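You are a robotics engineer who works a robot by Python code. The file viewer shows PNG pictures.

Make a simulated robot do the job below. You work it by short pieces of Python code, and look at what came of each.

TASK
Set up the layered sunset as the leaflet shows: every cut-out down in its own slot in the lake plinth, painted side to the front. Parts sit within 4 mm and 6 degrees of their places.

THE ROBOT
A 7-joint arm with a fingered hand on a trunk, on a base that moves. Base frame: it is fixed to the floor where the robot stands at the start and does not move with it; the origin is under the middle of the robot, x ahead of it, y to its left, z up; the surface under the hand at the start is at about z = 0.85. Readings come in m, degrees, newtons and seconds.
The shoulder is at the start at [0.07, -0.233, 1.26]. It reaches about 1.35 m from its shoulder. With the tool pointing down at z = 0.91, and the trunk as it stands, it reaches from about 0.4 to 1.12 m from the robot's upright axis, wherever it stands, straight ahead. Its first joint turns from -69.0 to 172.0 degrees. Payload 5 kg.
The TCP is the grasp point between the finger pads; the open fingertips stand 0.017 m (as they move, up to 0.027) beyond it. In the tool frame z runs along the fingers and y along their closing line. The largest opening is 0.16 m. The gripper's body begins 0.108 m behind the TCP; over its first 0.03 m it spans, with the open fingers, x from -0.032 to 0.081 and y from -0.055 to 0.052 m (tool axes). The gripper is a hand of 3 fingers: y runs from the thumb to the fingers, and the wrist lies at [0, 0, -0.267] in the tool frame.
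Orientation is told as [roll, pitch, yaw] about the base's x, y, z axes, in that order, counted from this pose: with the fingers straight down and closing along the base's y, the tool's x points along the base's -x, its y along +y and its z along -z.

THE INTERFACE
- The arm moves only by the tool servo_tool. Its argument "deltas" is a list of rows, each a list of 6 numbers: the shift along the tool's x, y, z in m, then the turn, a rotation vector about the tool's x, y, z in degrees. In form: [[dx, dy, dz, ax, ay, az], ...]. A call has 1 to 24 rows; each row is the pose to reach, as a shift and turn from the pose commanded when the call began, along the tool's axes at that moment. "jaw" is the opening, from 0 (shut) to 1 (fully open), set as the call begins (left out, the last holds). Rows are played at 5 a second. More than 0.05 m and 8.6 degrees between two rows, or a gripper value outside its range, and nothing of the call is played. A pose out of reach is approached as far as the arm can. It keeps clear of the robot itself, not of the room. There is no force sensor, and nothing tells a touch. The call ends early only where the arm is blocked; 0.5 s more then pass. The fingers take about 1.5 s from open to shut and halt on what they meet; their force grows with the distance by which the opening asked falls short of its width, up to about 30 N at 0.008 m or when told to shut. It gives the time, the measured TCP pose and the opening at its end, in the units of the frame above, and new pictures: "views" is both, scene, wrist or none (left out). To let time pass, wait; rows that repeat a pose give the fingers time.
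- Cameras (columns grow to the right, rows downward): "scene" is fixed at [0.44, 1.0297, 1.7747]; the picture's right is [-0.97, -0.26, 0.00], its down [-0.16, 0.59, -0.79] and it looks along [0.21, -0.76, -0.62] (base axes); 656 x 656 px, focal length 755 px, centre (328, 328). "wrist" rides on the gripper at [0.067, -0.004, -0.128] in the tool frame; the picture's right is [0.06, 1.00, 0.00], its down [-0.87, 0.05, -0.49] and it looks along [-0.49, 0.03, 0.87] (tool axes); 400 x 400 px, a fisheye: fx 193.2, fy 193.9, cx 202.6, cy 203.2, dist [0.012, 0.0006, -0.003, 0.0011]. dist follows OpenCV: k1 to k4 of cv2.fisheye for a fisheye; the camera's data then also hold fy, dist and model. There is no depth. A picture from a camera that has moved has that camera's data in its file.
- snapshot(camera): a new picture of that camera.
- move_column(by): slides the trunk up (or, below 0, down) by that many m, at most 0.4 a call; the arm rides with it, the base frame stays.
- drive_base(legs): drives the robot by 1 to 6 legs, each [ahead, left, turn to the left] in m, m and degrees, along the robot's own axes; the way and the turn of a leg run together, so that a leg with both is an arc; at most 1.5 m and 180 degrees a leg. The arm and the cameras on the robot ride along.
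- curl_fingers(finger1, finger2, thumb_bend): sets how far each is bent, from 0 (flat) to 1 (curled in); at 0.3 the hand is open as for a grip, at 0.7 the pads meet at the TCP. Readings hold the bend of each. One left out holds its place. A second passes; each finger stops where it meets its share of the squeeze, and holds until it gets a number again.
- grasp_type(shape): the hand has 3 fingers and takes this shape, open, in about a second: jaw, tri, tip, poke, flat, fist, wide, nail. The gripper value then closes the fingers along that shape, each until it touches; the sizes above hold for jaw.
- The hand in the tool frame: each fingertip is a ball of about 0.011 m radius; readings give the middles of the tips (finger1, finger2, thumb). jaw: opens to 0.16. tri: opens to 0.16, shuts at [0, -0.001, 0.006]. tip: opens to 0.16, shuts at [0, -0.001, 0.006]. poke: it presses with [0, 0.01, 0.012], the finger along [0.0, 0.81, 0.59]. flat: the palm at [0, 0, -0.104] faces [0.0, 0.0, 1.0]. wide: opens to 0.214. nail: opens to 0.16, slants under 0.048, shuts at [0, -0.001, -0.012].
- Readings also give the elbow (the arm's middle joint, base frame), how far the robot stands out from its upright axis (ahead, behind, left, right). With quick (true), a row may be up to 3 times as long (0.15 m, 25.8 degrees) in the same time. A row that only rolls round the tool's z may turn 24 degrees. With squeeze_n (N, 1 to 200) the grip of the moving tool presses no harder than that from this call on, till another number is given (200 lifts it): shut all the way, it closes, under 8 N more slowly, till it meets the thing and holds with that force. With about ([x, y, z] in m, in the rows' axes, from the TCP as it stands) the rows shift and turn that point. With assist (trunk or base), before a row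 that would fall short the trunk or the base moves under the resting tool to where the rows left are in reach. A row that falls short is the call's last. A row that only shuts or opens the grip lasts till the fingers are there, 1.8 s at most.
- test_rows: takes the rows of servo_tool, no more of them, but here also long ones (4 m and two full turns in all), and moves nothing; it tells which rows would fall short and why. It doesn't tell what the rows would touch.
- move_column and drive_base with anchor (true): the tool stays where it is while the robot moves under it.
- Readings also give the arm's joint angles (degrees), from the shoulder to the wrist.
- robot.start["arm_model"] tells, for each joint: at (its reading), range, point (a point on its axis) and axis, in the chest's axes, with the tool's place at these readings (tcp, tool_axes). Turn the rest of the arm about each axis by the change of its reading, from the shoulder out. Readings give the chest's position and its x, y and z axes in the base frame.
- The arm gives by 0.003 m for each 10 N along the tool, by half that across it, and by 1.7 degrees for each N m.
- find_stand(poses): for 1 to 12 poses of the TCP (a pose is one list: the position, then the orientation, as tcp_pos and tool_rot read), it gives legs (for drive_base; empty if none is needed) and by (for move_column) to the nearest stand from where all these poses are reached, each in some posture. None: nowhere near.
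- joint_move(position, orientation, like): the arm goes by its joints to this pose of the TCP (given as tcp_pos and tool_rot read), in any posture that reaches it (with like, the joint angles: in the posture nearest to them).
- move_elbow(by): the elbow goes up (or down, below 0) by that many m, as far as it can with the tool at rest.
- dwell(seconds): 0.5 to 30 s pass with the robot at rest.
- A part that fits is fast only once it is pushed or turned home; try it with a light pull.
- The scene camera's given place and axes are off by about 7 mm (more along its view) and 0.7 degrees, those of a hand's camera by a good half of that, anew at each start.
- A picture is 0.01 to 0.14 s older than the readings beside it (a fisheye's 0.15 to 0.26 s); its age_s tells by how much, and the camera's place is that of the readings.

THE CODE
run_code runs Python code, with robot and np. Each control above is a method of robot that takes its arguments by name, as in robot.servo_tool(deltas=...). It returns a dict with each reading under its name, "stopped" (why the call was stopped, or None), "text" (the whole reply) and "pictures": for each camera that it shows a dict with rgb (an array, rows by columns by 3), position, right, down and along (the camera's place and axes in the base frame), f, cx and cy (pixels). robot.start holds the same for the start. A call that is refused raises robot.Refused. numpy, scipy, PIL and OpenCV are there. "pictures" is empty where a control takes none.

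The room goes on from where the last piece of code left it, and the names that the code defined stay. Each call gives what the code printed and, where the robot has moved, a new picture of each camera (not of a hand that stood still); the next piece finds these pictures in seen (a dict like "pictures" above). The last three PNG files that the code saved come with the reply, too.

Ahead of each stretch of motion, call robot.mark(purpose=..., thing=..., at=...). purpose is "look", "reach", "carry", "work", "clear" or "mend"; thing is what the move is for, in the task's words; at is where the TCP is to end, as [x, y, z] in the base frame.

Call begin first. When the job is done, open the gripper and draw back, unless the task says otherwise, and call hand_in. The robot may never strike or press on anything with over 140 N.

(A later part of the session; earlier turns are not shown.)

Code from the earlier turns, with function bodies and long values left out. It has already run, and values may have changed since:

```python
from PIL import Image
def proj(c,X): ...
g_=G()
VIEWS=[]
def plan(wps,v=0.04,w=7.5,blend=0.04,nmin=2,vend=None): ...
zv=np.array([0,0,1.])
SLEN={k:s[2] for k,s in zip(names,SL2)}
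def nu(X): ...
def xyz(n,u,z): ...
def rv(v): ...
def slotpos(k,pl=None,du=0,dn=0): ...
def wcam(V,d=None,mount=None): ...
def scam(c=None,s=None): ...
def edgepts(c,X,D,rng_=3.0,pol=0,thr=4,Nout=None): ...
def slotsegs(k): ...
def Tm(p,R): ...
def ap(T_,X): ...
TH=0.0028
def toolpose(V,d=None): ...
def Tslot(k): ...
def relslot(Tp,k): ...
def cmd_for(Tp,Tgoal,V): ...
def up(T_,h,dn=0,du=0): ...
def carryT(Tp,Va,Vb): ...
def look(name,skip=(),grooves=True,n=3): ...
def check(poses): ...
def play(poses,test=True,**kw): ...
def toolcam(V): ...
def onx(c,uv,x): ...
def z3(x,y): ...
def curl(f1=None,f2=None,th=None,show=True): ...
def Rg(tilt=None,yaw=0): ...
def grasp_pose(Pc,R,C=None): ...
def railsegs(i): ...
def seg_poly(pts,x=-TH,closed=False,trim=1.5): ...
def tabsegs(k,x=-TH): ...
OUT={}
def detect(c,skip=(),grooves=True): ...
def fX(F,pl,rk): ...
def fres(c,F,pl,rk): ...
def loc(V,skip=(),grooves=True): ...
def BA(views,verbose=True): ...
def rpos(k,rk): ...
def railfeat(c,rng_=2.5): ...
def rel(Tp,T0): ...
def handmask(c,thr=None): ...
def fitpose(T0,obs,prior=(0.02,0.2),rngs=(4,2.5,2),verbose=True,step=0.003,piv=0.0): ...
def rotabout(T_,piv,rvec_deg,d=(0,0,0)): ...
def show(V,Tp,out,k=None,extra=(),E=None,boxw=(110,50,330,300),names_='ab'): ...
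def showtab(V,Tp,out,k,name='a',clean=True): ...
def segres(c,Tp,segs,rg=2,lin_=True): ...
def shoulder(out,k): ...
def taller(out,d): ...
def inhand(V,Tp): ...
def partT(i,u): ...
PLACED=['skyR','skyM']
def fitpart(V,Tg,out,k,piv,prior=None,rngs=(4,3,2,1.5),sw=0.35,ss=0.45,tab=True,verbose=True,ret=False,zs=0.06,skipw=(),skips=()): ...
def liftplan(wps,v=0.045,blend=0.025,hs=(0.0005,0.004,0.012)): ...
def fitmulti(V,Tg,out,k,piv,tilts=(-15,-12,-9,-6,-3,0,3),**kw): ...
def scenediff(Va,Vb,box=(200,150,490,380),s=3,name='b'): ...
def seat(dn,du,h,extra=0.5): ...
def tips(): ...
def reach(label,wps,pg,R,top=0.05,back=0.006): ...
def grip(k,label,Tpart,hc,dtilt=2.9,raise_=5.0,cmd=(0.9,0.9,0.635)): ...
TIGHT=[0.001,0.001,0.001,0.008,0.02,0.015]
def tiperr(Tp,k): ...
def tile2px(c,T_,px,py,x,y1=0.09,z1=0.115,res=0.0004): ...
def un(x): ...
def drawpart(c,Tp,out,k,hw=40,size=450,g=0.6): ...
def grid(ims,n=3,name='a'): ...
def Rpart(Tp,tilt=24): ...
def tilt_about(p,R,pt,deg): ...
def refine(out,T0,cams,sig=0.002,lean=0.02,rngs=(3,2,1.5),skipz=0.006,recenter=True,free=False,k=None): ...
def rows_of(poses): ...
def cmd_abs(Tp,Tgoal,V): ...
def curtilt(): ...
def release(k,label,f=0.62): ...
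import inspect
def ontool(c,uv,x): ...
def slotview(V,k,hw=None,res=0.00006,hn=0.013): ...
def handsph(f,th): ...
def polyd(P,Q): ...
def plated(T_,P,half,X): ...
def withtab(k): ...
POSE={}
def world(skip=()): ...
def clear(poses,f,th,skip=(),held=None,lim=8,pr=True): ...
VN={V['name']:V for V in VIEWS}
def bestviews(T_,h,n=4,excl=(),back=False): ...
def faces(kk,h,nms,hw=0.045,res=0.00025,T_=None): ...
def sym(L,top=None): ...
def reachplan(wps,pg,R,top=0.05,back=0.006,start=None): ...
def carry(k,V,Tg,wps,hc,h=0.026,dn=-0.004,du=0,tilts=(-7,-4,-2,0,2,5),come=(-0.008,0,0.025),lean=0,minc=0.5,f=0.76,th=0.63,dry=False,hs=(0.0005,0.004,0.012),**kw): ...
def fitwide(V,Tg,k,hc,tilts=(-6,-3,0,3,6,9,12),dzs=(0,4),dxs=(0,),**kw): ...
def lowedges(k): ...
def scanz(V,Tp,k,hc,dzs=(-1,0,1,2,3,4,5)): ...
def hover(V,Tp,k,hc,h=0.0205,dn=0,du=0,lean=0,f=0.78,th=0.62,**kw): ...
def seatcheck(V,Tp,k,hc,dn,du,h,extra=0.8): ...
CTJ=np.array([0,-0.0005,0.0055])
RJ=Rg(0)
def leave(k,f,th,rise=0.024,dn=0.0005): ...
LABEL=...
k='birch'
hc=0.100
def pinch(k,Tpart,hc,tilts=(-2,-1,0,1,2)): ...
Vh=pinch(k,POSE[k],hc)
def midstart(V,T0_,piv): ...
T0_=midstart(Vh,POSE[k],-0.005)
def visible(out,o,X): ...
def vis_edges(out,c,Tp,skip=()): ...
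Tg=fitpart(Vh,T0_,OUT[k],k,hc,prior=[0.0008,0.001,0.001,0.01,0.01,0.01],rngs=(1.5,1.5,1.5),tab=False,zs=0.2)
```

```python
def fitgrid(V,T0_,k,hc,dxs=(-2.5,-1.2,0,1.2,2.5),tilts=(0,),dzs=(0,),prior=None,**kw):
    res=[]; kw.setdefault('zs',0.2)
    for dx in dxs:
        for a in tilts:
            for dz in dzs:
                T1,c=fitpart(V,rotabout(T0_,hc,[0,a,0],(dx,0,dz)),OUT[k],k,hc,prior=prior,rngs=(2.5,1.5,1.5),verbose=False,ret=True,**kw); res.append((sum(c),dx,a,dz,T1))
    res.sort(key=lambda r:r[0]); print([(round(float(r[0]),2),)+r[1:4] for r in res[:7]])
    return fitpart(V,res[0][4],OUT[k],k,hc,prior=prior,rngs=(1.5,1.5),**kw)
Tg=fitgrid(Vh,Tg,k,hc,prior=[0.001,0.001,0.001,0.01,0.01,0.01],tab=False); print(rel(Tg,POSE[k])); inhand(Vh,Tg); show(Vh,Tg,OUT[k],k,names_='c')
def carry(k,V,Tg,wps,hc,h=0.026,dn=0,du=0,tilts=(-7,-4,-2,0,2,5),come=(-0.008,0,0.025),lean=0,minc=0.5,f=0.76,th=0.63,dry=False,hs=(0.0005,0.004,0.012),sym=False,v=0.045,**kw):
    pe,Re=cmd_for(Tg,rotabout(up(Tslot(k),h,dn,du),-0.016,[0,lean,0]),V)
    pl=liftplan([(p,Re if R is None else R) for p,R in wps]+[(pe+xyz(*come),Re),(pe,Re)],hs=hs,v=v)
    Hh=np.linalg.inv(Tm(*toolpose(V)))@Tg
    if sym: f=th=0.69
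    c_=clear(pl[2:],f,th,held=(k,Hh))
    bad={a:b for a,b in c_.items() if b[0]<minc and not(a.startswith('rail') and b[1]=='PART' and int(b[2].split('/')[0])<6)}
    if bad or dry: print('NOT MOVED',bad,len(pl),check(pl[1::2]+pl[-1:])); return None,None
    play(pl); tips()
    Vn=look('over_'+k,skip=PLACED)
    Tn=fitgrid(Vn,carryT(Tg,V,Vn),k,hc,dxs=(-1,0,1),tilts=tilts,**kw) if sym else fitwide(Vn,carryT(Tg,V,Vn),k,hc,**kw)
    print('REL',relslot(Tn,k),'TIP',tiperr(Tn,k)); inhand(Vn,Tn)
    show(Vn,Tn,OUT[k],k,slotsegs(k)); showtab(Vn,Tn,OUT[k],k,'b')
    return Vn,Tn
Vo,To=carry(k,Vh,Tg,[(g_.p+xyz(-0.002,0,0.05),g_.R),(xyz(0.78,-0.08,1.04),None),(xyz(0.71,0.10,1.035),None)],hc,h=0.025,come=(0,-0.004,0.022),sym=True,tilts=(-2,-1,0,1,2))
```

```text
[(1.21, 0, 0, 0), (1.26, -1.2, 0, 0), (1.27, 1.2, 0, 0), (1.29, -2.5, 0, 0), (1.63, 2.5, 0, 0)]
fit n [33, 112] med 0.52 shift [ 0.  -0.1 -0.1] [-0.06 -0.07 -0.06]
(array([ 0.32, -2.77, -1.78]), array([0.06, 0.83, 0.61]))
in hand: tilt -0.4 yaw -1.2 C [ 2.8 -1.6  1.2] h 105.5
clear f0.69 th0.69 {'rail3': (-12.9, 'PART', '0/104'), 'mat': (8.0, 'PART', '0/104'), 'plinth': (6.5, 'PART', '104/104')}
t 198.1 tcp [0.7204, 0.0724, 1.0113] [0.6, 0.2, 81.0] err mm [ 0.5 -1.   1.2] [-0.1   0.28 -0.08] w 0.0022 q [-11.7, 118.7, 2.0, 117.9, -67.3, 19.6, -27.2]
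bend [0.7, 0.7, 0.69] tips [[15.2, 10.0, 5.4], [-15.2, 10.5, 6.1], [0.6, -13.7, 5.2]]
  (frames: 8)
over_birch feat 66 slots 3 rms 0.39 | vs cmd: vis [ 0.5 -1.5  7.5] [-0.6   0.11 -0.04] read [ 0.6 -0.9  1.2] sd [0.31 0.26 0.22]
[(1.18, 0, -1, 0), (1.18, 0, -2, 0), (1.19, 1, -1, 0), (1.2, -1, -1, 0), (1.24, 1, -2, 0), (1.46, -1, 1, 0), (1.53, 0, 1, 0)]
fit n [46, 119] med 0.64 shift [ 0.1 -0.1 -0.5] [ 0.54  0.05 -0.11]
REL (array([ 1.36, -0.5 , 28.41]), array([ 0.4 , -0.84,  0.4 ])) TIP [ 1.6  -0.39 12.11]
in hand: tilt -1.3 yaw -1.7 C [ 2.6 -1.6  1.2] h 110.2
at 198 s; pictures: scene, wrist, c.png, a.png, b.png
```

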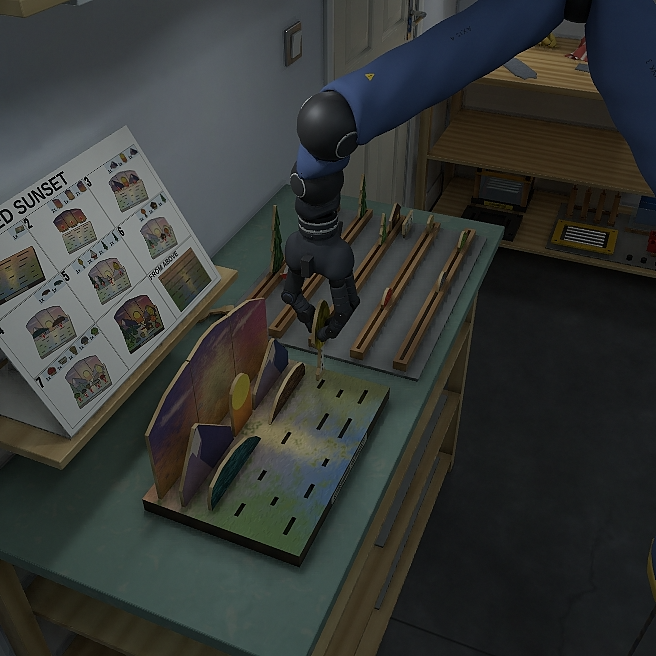

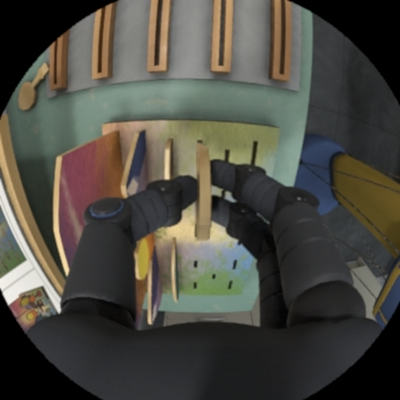

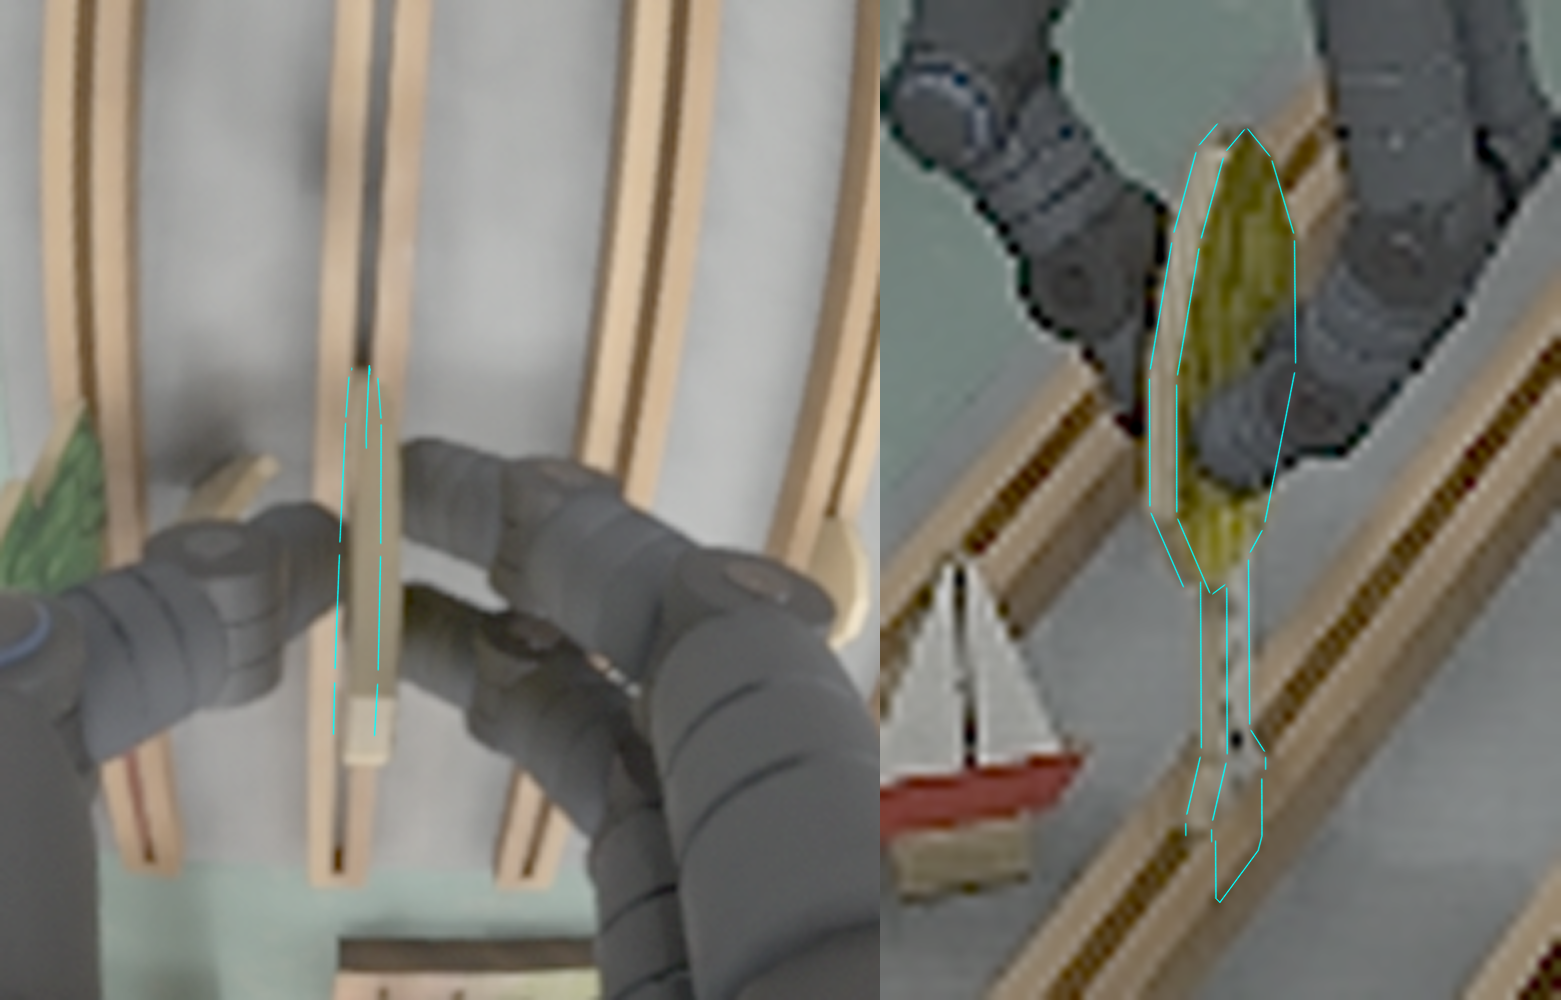

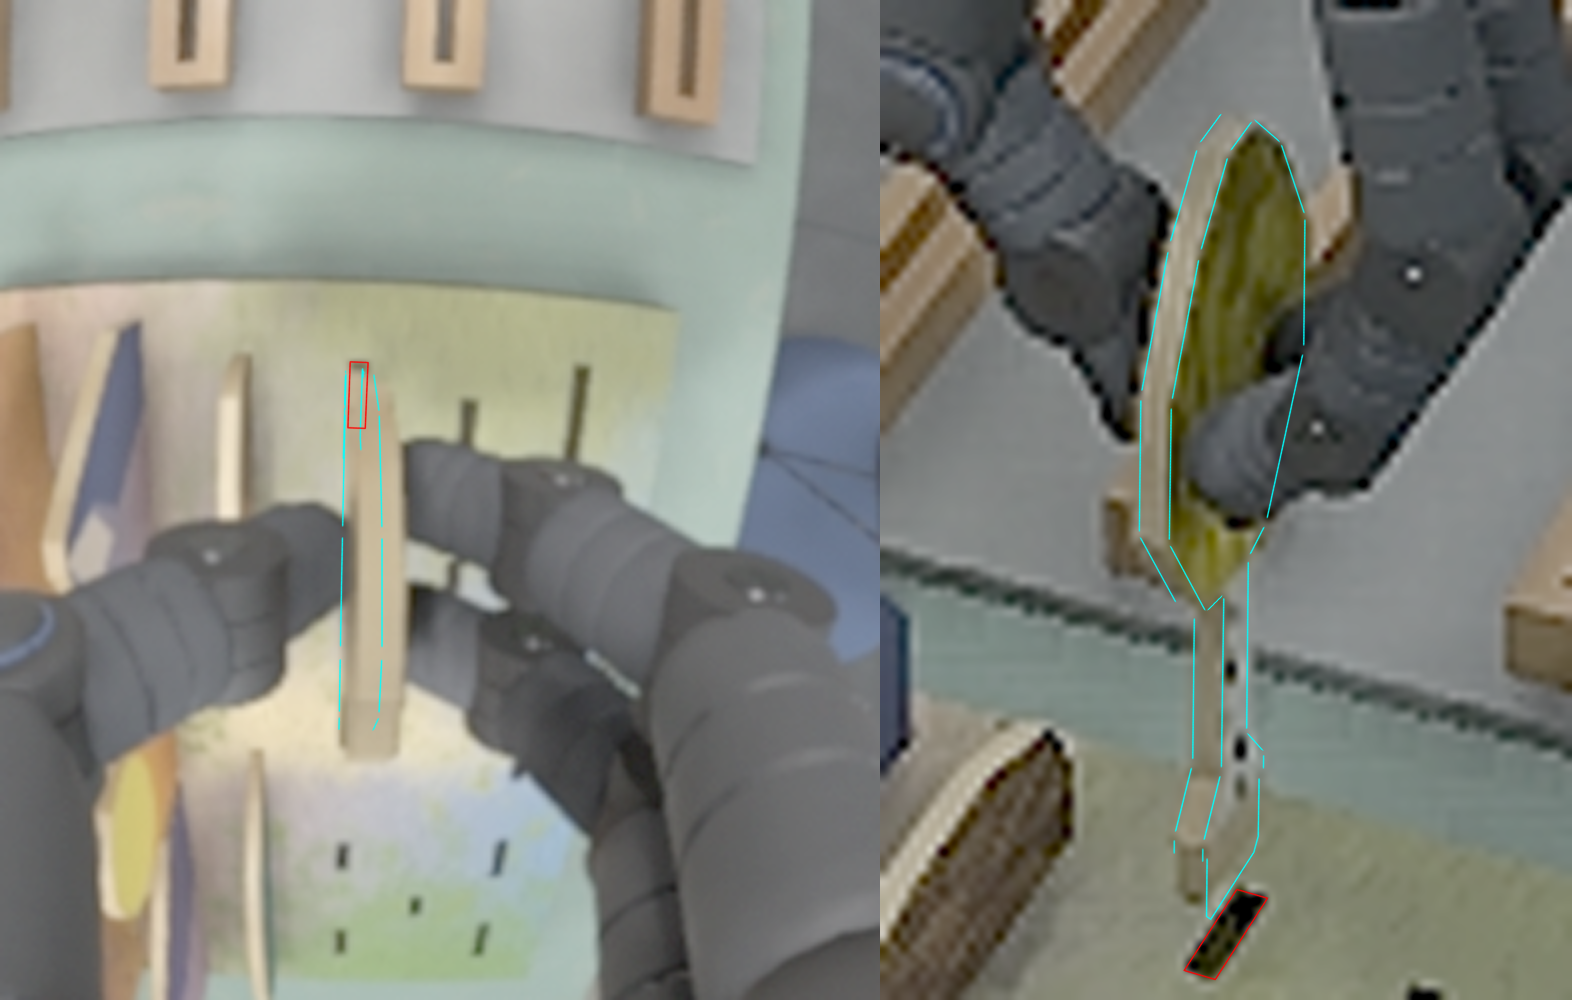

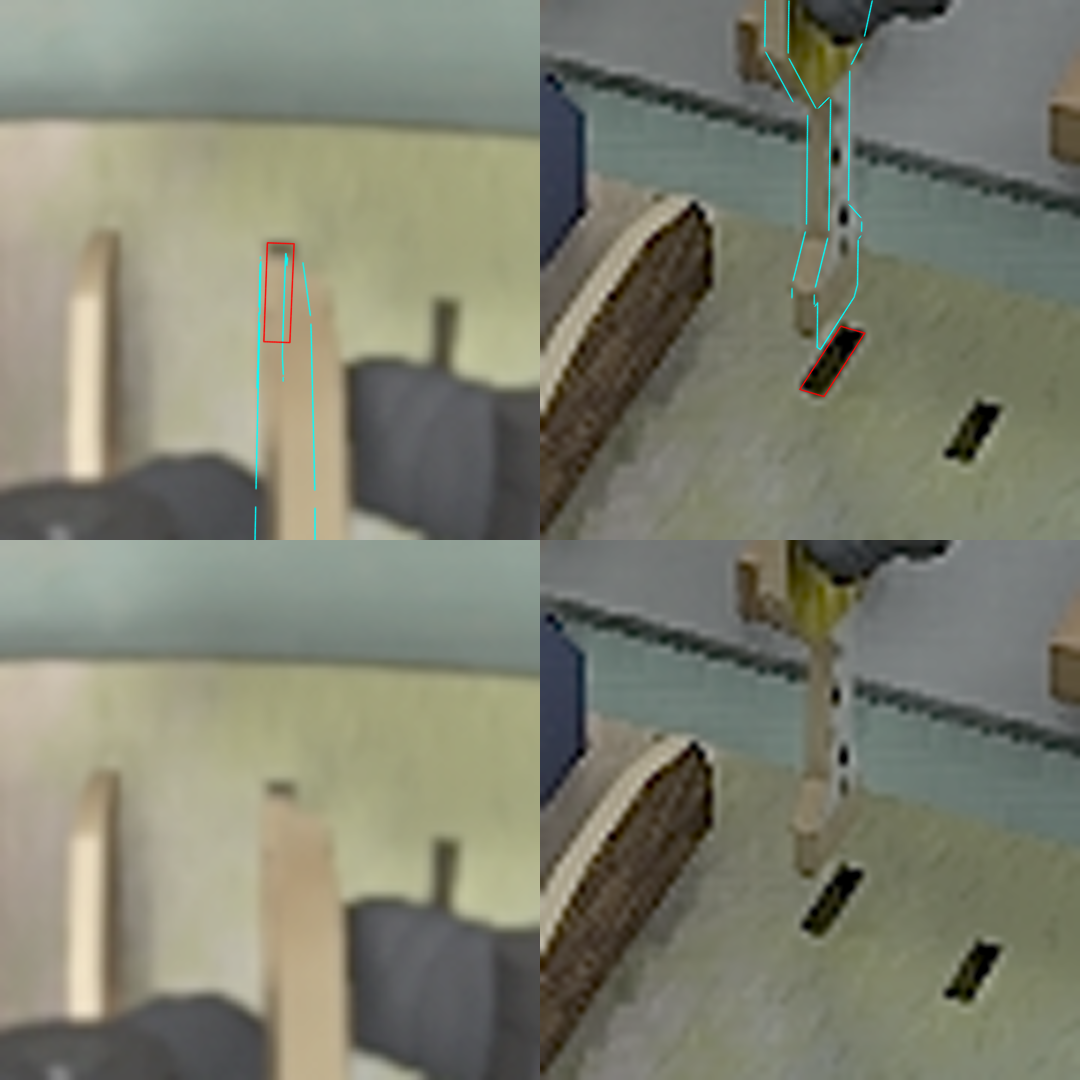

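```python
V2_=look('over_birch2',skip=PLACED); print(np.abs(V2_['wrist']['rgb'].astype(float)-Vo['wrist']['rgb']).mean(), [f[:2] for f in V2_['F'] if f[0]=='s'])
V2_=look('over_birch3',skip=PLACED,grooves=False)
Image.fromarray(slotview(V2_,k,hw=0.035,res=0.00007,hn=0.02)).save('a.png')
```

```text
(frames: 12)
over_birch2 feat 70 slots 4 rms 0.38 | vs cmd: vis [ 0.4 -1.5  7.5] [-0.6   0.09 -0.04] read [ 0.6 -0.9  1.2] sd [0.3  0.25 0.2 ]
8.31885 [('s', ('pineT', 0)), ('s', ('pineS', 0)), ('s', ('gbush', 0)), ('s', ('rock', 0))]
  (frames: 12)
over_birch3 feat 4 slots 4 rms 0.83 | vs cmd: vis [ 0.1 -1.2  3.5] [-0.06  0.16 -0.07] read [ 0.6 -0.9  1.2] sd [0.63 0.93 1.47]
at 198 s; pictures: a.png
```

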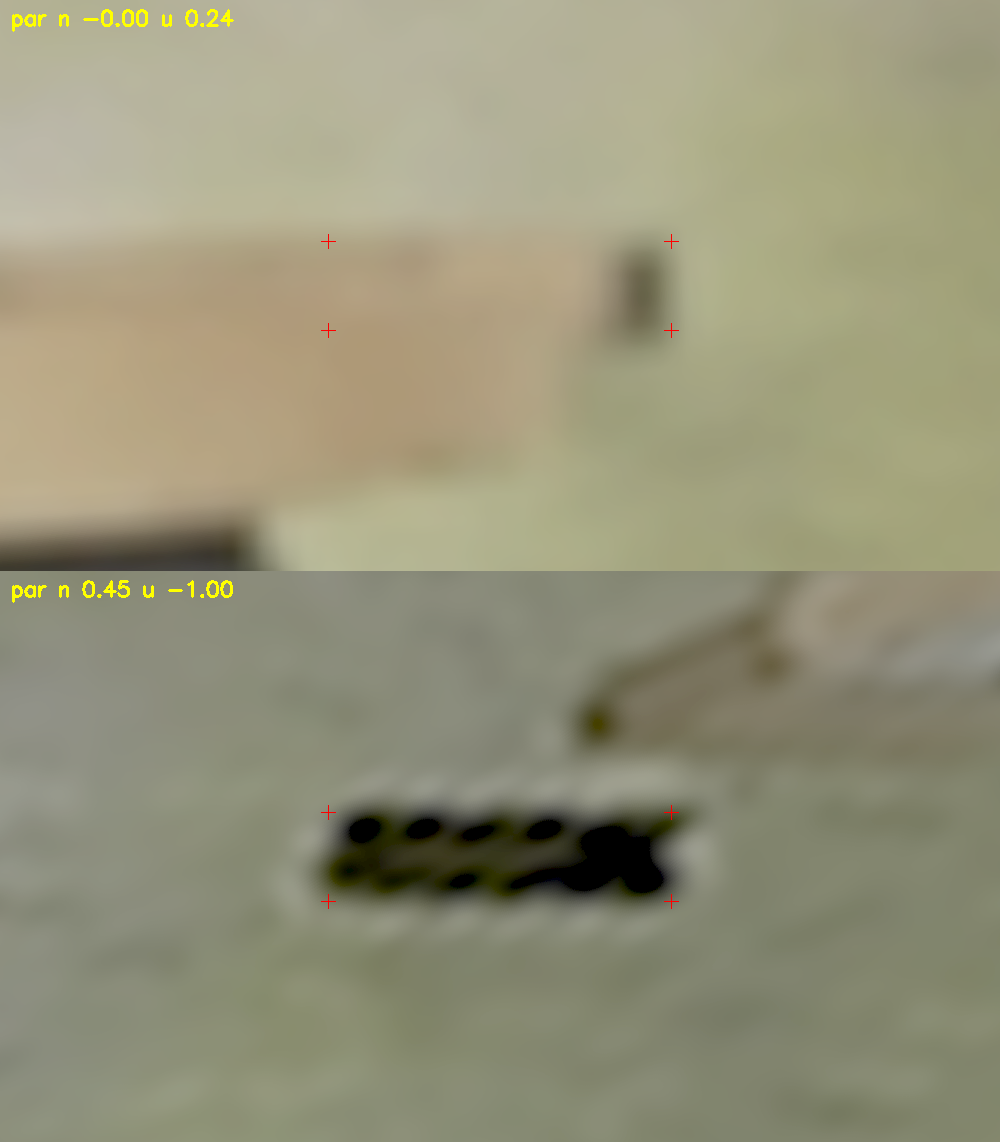

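```python
def nudge(k,dn,du,dz,rot=None,piv=None,name=None,grooves=True,hw=0.03):
    p1=g_.p+xyz(dn*1e-3,du*1e-3,dz*1e-3); R1=g_.R
    if rot is not None:
        Q=rv(np.radians(xyz(*rot))); R1=Q@g_.R; p1=p1+(Q-np.eye(3))@(g_.p-piv)
    play(plan([(p1,R1)],v=0.008,w=2.5)); V=look((name or 'hover_')+k,skip=PLACED+[k],grooves=grooves); tips()
    Image.fromarray(slotview(V,k,hw=max(hw,SLEN[k]/2+0.012),res=0.00006,hn=0.014)).save('a.png'); return V
Vo2=nudge(k,-0.6,0,-12)
print(tiperr(carryT(Tg,Vh,Vo2),k),relslot(carryT(Tg,Vh,Vo2),k))
```

```text
t 199.3 tcp [0.7194, 0.0738, 0.9994] [0.5, 0.0, 81.0] err mm [0.1 0.3 1.3] [ 0.08  0.15 -0.08] w 0.0022 q [-12.5, 118.1, 1.9, 118.2, -66.5, 18.5, -26.9]
hover_birch feat 59 slots 3 rms 0.43 | vs cmd: vis [0.  0.9 1.5] [-0.    0.15 -0.05] read [0.  0.4 1.3] sd [0.28 0.23 0.2 ]
bend [0.7, 0.7, 0.69] tips [[15.2, 10.0, 5.4], [-15.2, 10.5, 6.1], [0.6, -13.7, 5.2]]
[-1.55  1.06 -1.26] (array([-1.52,  1.05, 15.04]), array([ 0.03,  0.1 , -0.14]))
at 199 s; pictures: scene, wrist, a.png
```

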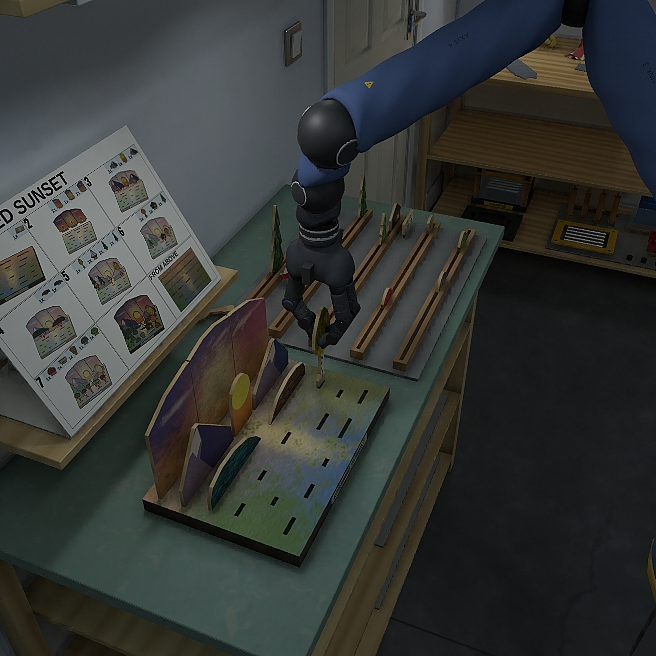

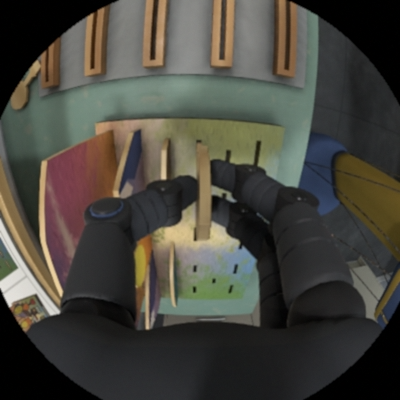

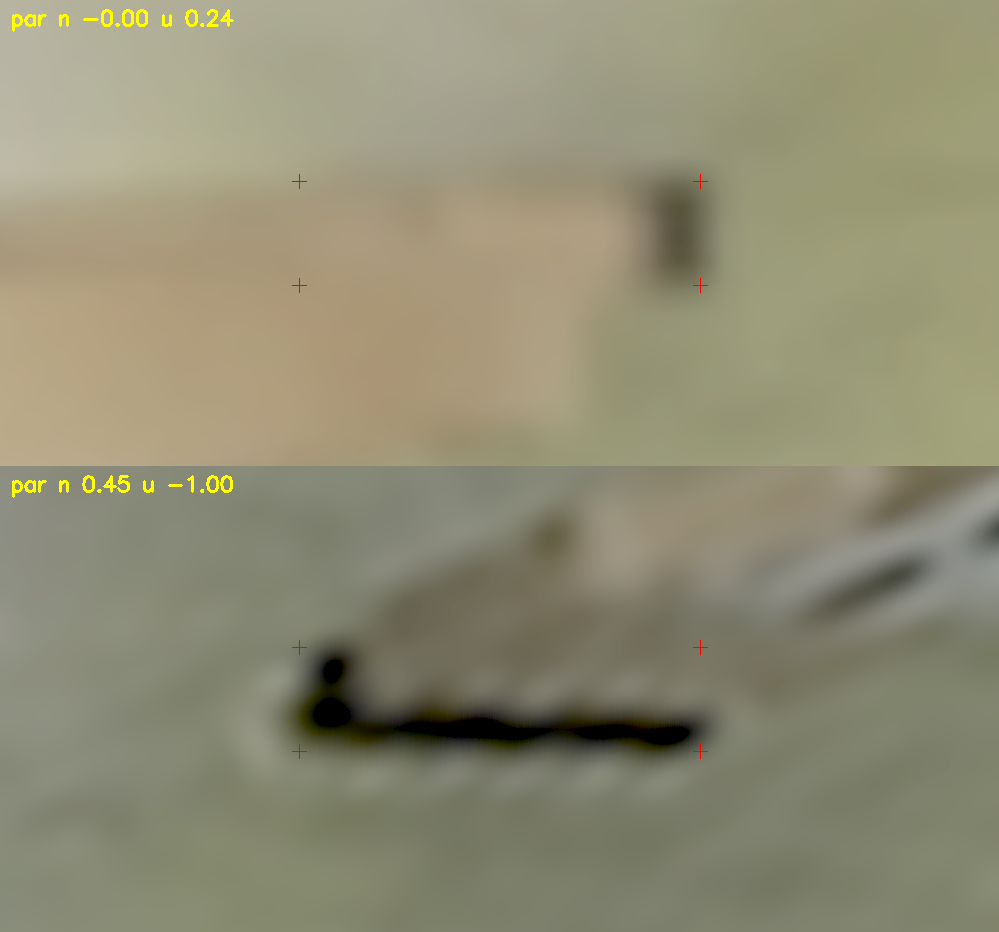

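```python
To=carryT(Tg,Vh,Vo2); To=up(To,0.005,0.0013,0.001)
seat(0.2,-2.0,20.0,0.5)
Vi=look('in_'+k,skip=PLACED+[k]); tips()
Ti=fitgrid(Vi,Tslot(k),k,hc,dxs=(0,),dzs=(0,4,8,12,16),tab=False); print(relslot(Ti,k)); show(Vi,Ti,OUT[k],k,slotsegs(k)); Image.fromarray(slotview(Vi,k,hw=0.03)).save('b.png')
```

```text
t 200.8 tcp [0.719, 0.0722, 0.9784] [0.4, 0.0, 81.1] err mm [-0.2  0.8  0.8] [0.06 0.05 0.02] w 0.0023 q [-14.0, 117.2, 1.6, 118.2, -65.5, 16.8, -27.0]
  (frames: 12)
in_birch feat 51 slots 4 rms 0.34 | vs cmd: vis [-0.7  0.5  3. ] [-0.03  0.06 -0.01] read [-0.3  0.7  0.8] sd [0.24 0.21 0.19]
bend [0.7, 0.7, 0.69] tips [[15.2, 10.0, 5.4], [-15.2, 10.5, 6.1], [0.6, -13.7, 5.2]]
[(1.48, 0, 0, 8), (1.64, 0, 0, 4), (1.86, 0, 0, 0), (2.07, 0, 0, 16), (2.14, 0, 0, 12)]
fit n [31, 86] med 0.77 shift [-0.1  0.4  0.4] [0.26 0.06 0.29]
(array([-2.18,  2.03, 10.02]), array([0.66, 0.81, 3.79]))
at 201 s; pictures: scene, wrist, a.png, b.png
```

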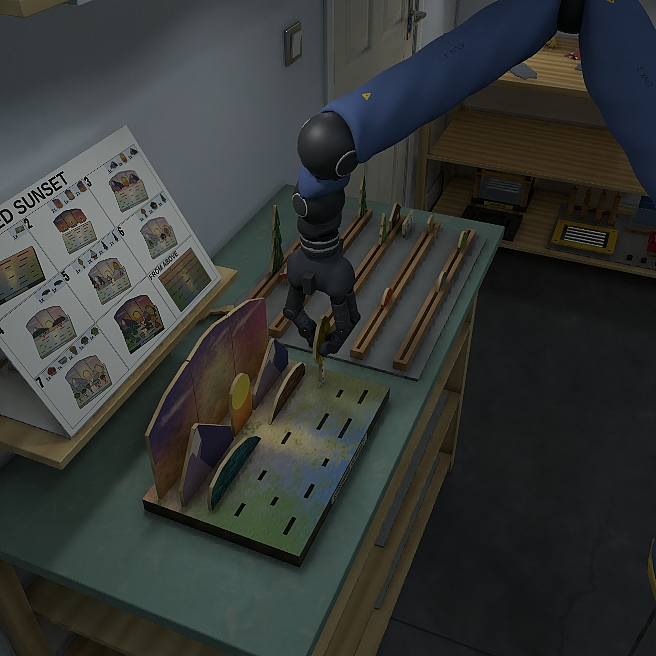

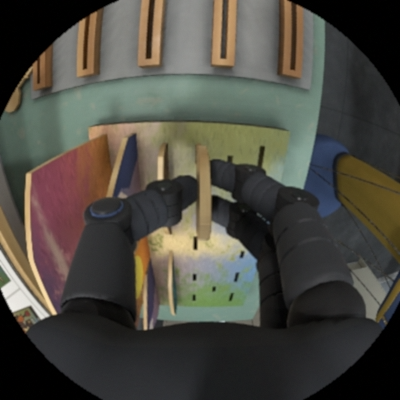

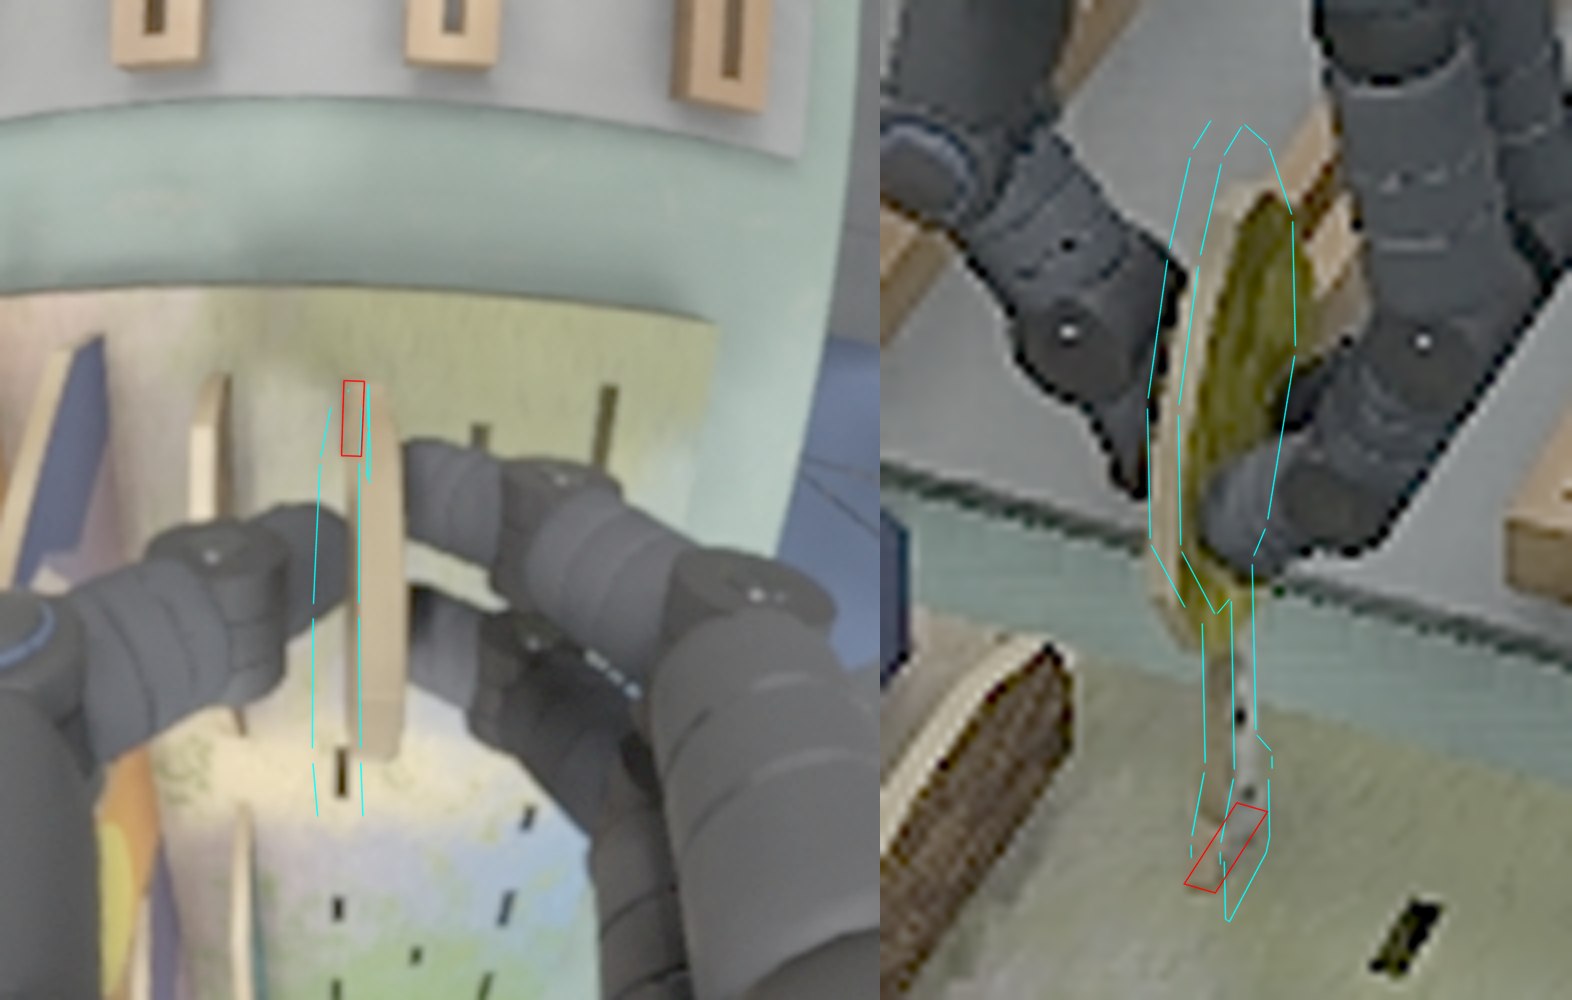

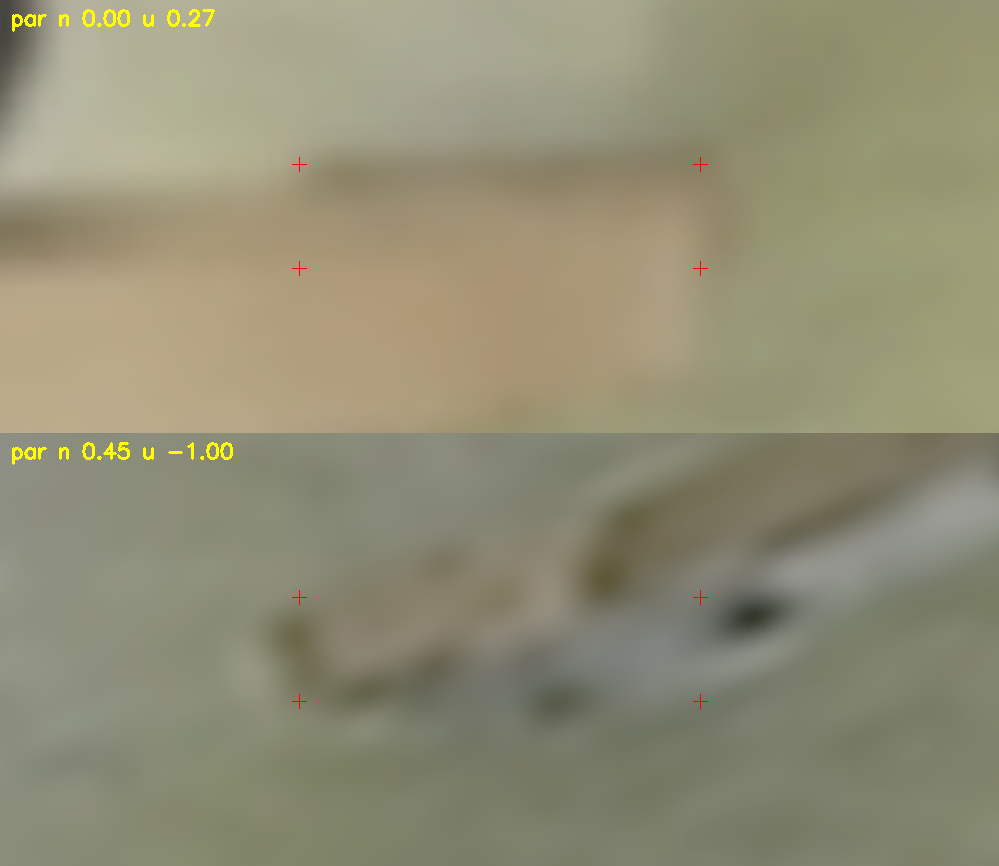

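```python
k='pineT'
cams=[(wcam(VN['pinkheld']),0.5),(wcam(VN['held_mtnA']),0.5),(scam(VN['in_mtnB']['scene']),0.4),(wcam([V for V in VIEWS if V['name']=='atBirch'][0]),0.5),(wcam([V for V in VIEWS if V['name']=='atBrown'][0]),0.5),(wcam(VN['way2']),0.5)]
VN={V['name']:V for V in VIEWS}
cams[2]=(scam(Vi['scene']),0.4)
res=[]
for ln in(-4,-3,-2,-1,0):
  for du in(-2,0,2):
    T0_=rotabout(POSE[k],-0.005,[0,ln,0],(0,du,0))
    T1,E=fitpose(T0_,[(c,vis_edges(OUT[k],c,T0_),s) for c,s in cams],prior=[0.0005,0.002,0.001,0.01,0.02,0.005],rngs=(2.5,1.5,1.5),verbose=False)
    res.append((np.mean(np.concatenate([np.log1p((((proj(c,ap(T1,X))-q)*n).sum(1)/sg)**2) for c,X,q,n,sg in E])),ln,du,T1))
res.sort(key=lambda r:r[0]); print([(round(r[0],2),r[1],r[2],rel(r[3],POSE[k])) for r in res[:4]]); TP=res[0][3]
grid([drawpart(c,TP,OUT[k],k,hw) for (c,_),hw in zip(cams,(70,50,45,70,50,50))])
```

```text
[(np.float64(0.87), -3, 2, (array([ 0.65, -0.07,  3.68]), array([-0.63, -1.71, -0.01]))), (np.float64(0.87), -2, -2, (array([ 0.68, -0.16,  3.62]), array([-0.67, -1.73, -0.03]))), (np.float64(0.88), -2, 0, (array([ 0.6 , -0.07,  3.75]), array([-0.66, -1.66,  0.07]))), (np.float64(0.89), -1, 0, (array([ 0.64, -0.07,  3.73]), array([-0.65, -1.68,  0.  ])))]
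at 201 s; pictures: a.png
```

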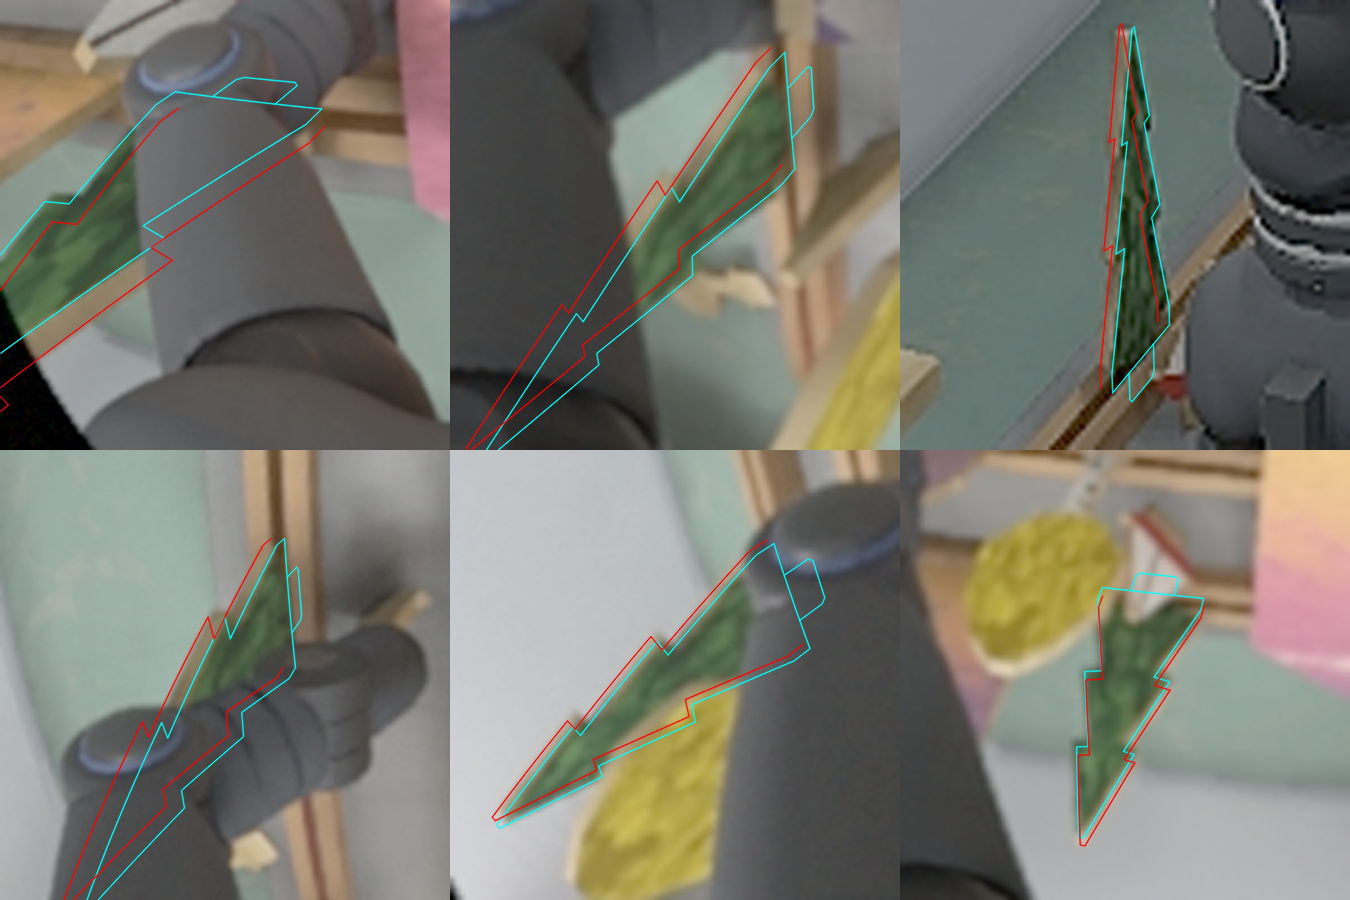

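```python
OUT[k]=sym([(14,0),(14,8),(26,19),(13,65.5),(21,67.5),(8,114.5),(13,115.5),(1,163.5)]); POSE[k]=up(TP,-0.0015); hc=0.079
POSE['birch']=Tslot('birch'); PLACED.append('birch')
pg,_=grasp_pose(ap(POSE[k],[0,0,hc]),RJ,CTJ); print(nu(pg))
pl=[(g_.p,g_.R)]+reachplan([(g_.p+xyz(0,0,0.085),g_.R),(xyz(0.76,0.09,1.09),RJ),(xyz(0.90,-0.10,1.095),RJ)],pg,RJ,top=0.10,back=0)
pl=pl[:-4]+[(pg+h*zv,RJ) for h in(0.062,0.036,0.016,0.004,0)]
c_=clear(pl,0.625,0.625); print(len(pl),check(pl))
if min([v[0] for v in c_.values()]+[9])>0.5:
    robot.mark(purpose='clear',thing='birch',at=pl[4][0].tolist()); play(pl[:4],jaw=0.2,quiet=True)
    robot.mark(purpose='reach',thing=LABEL[k],at=pg.tolist()); play(pl[4:]); tips()
    V=look('atPineT',skip=PLACED); show(V,POSE[k],OUT[k],k)
    Tb=fitgrid(V,Tslot('birch'),'birch',0,dxs=(0,),dzs=(-3,0,3,8),tab=False,skipw=range(30)) if False else None
    grid([drawpart(scam(V['scene']),Tslot(kk),OUT[kk],kk,55,660) for kk in('birch','brown','teal')],name='b')
```

```text
[ 0.9370951  -0.12516598  0.95867724]
clear f0.62 th0.62 {}
19 (True, 'every row is in reach')
t 206.6 tcp [0.911, -0.2541, 0.9594] [0.1, 0.0, 82.1] err mm [0.4 0.3 0.7] [0.01 0.1  0.1 ] w 0.0314 q [-38.7, 122.8, -6.2, 65.5, -52.2, 41.9, -62.8]
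bend [0.62, 0.62, 0.62] tips [[15.2, 25.7, 6.1], [-14.5, 26.0, 7.0], [-0.3, -27.9, 5.2]]
  (frames: 12)
atPineT feat 72 slots 0 rms 0.69 | vs cmd: vis [1.3 0.4 1.3] [-0.12  0.15  0.05] read [0.4 0.3 0.7] sd [0.26 1.   0.43]
at 207 s; pictures: scene, wrist, a.png, b.png
```

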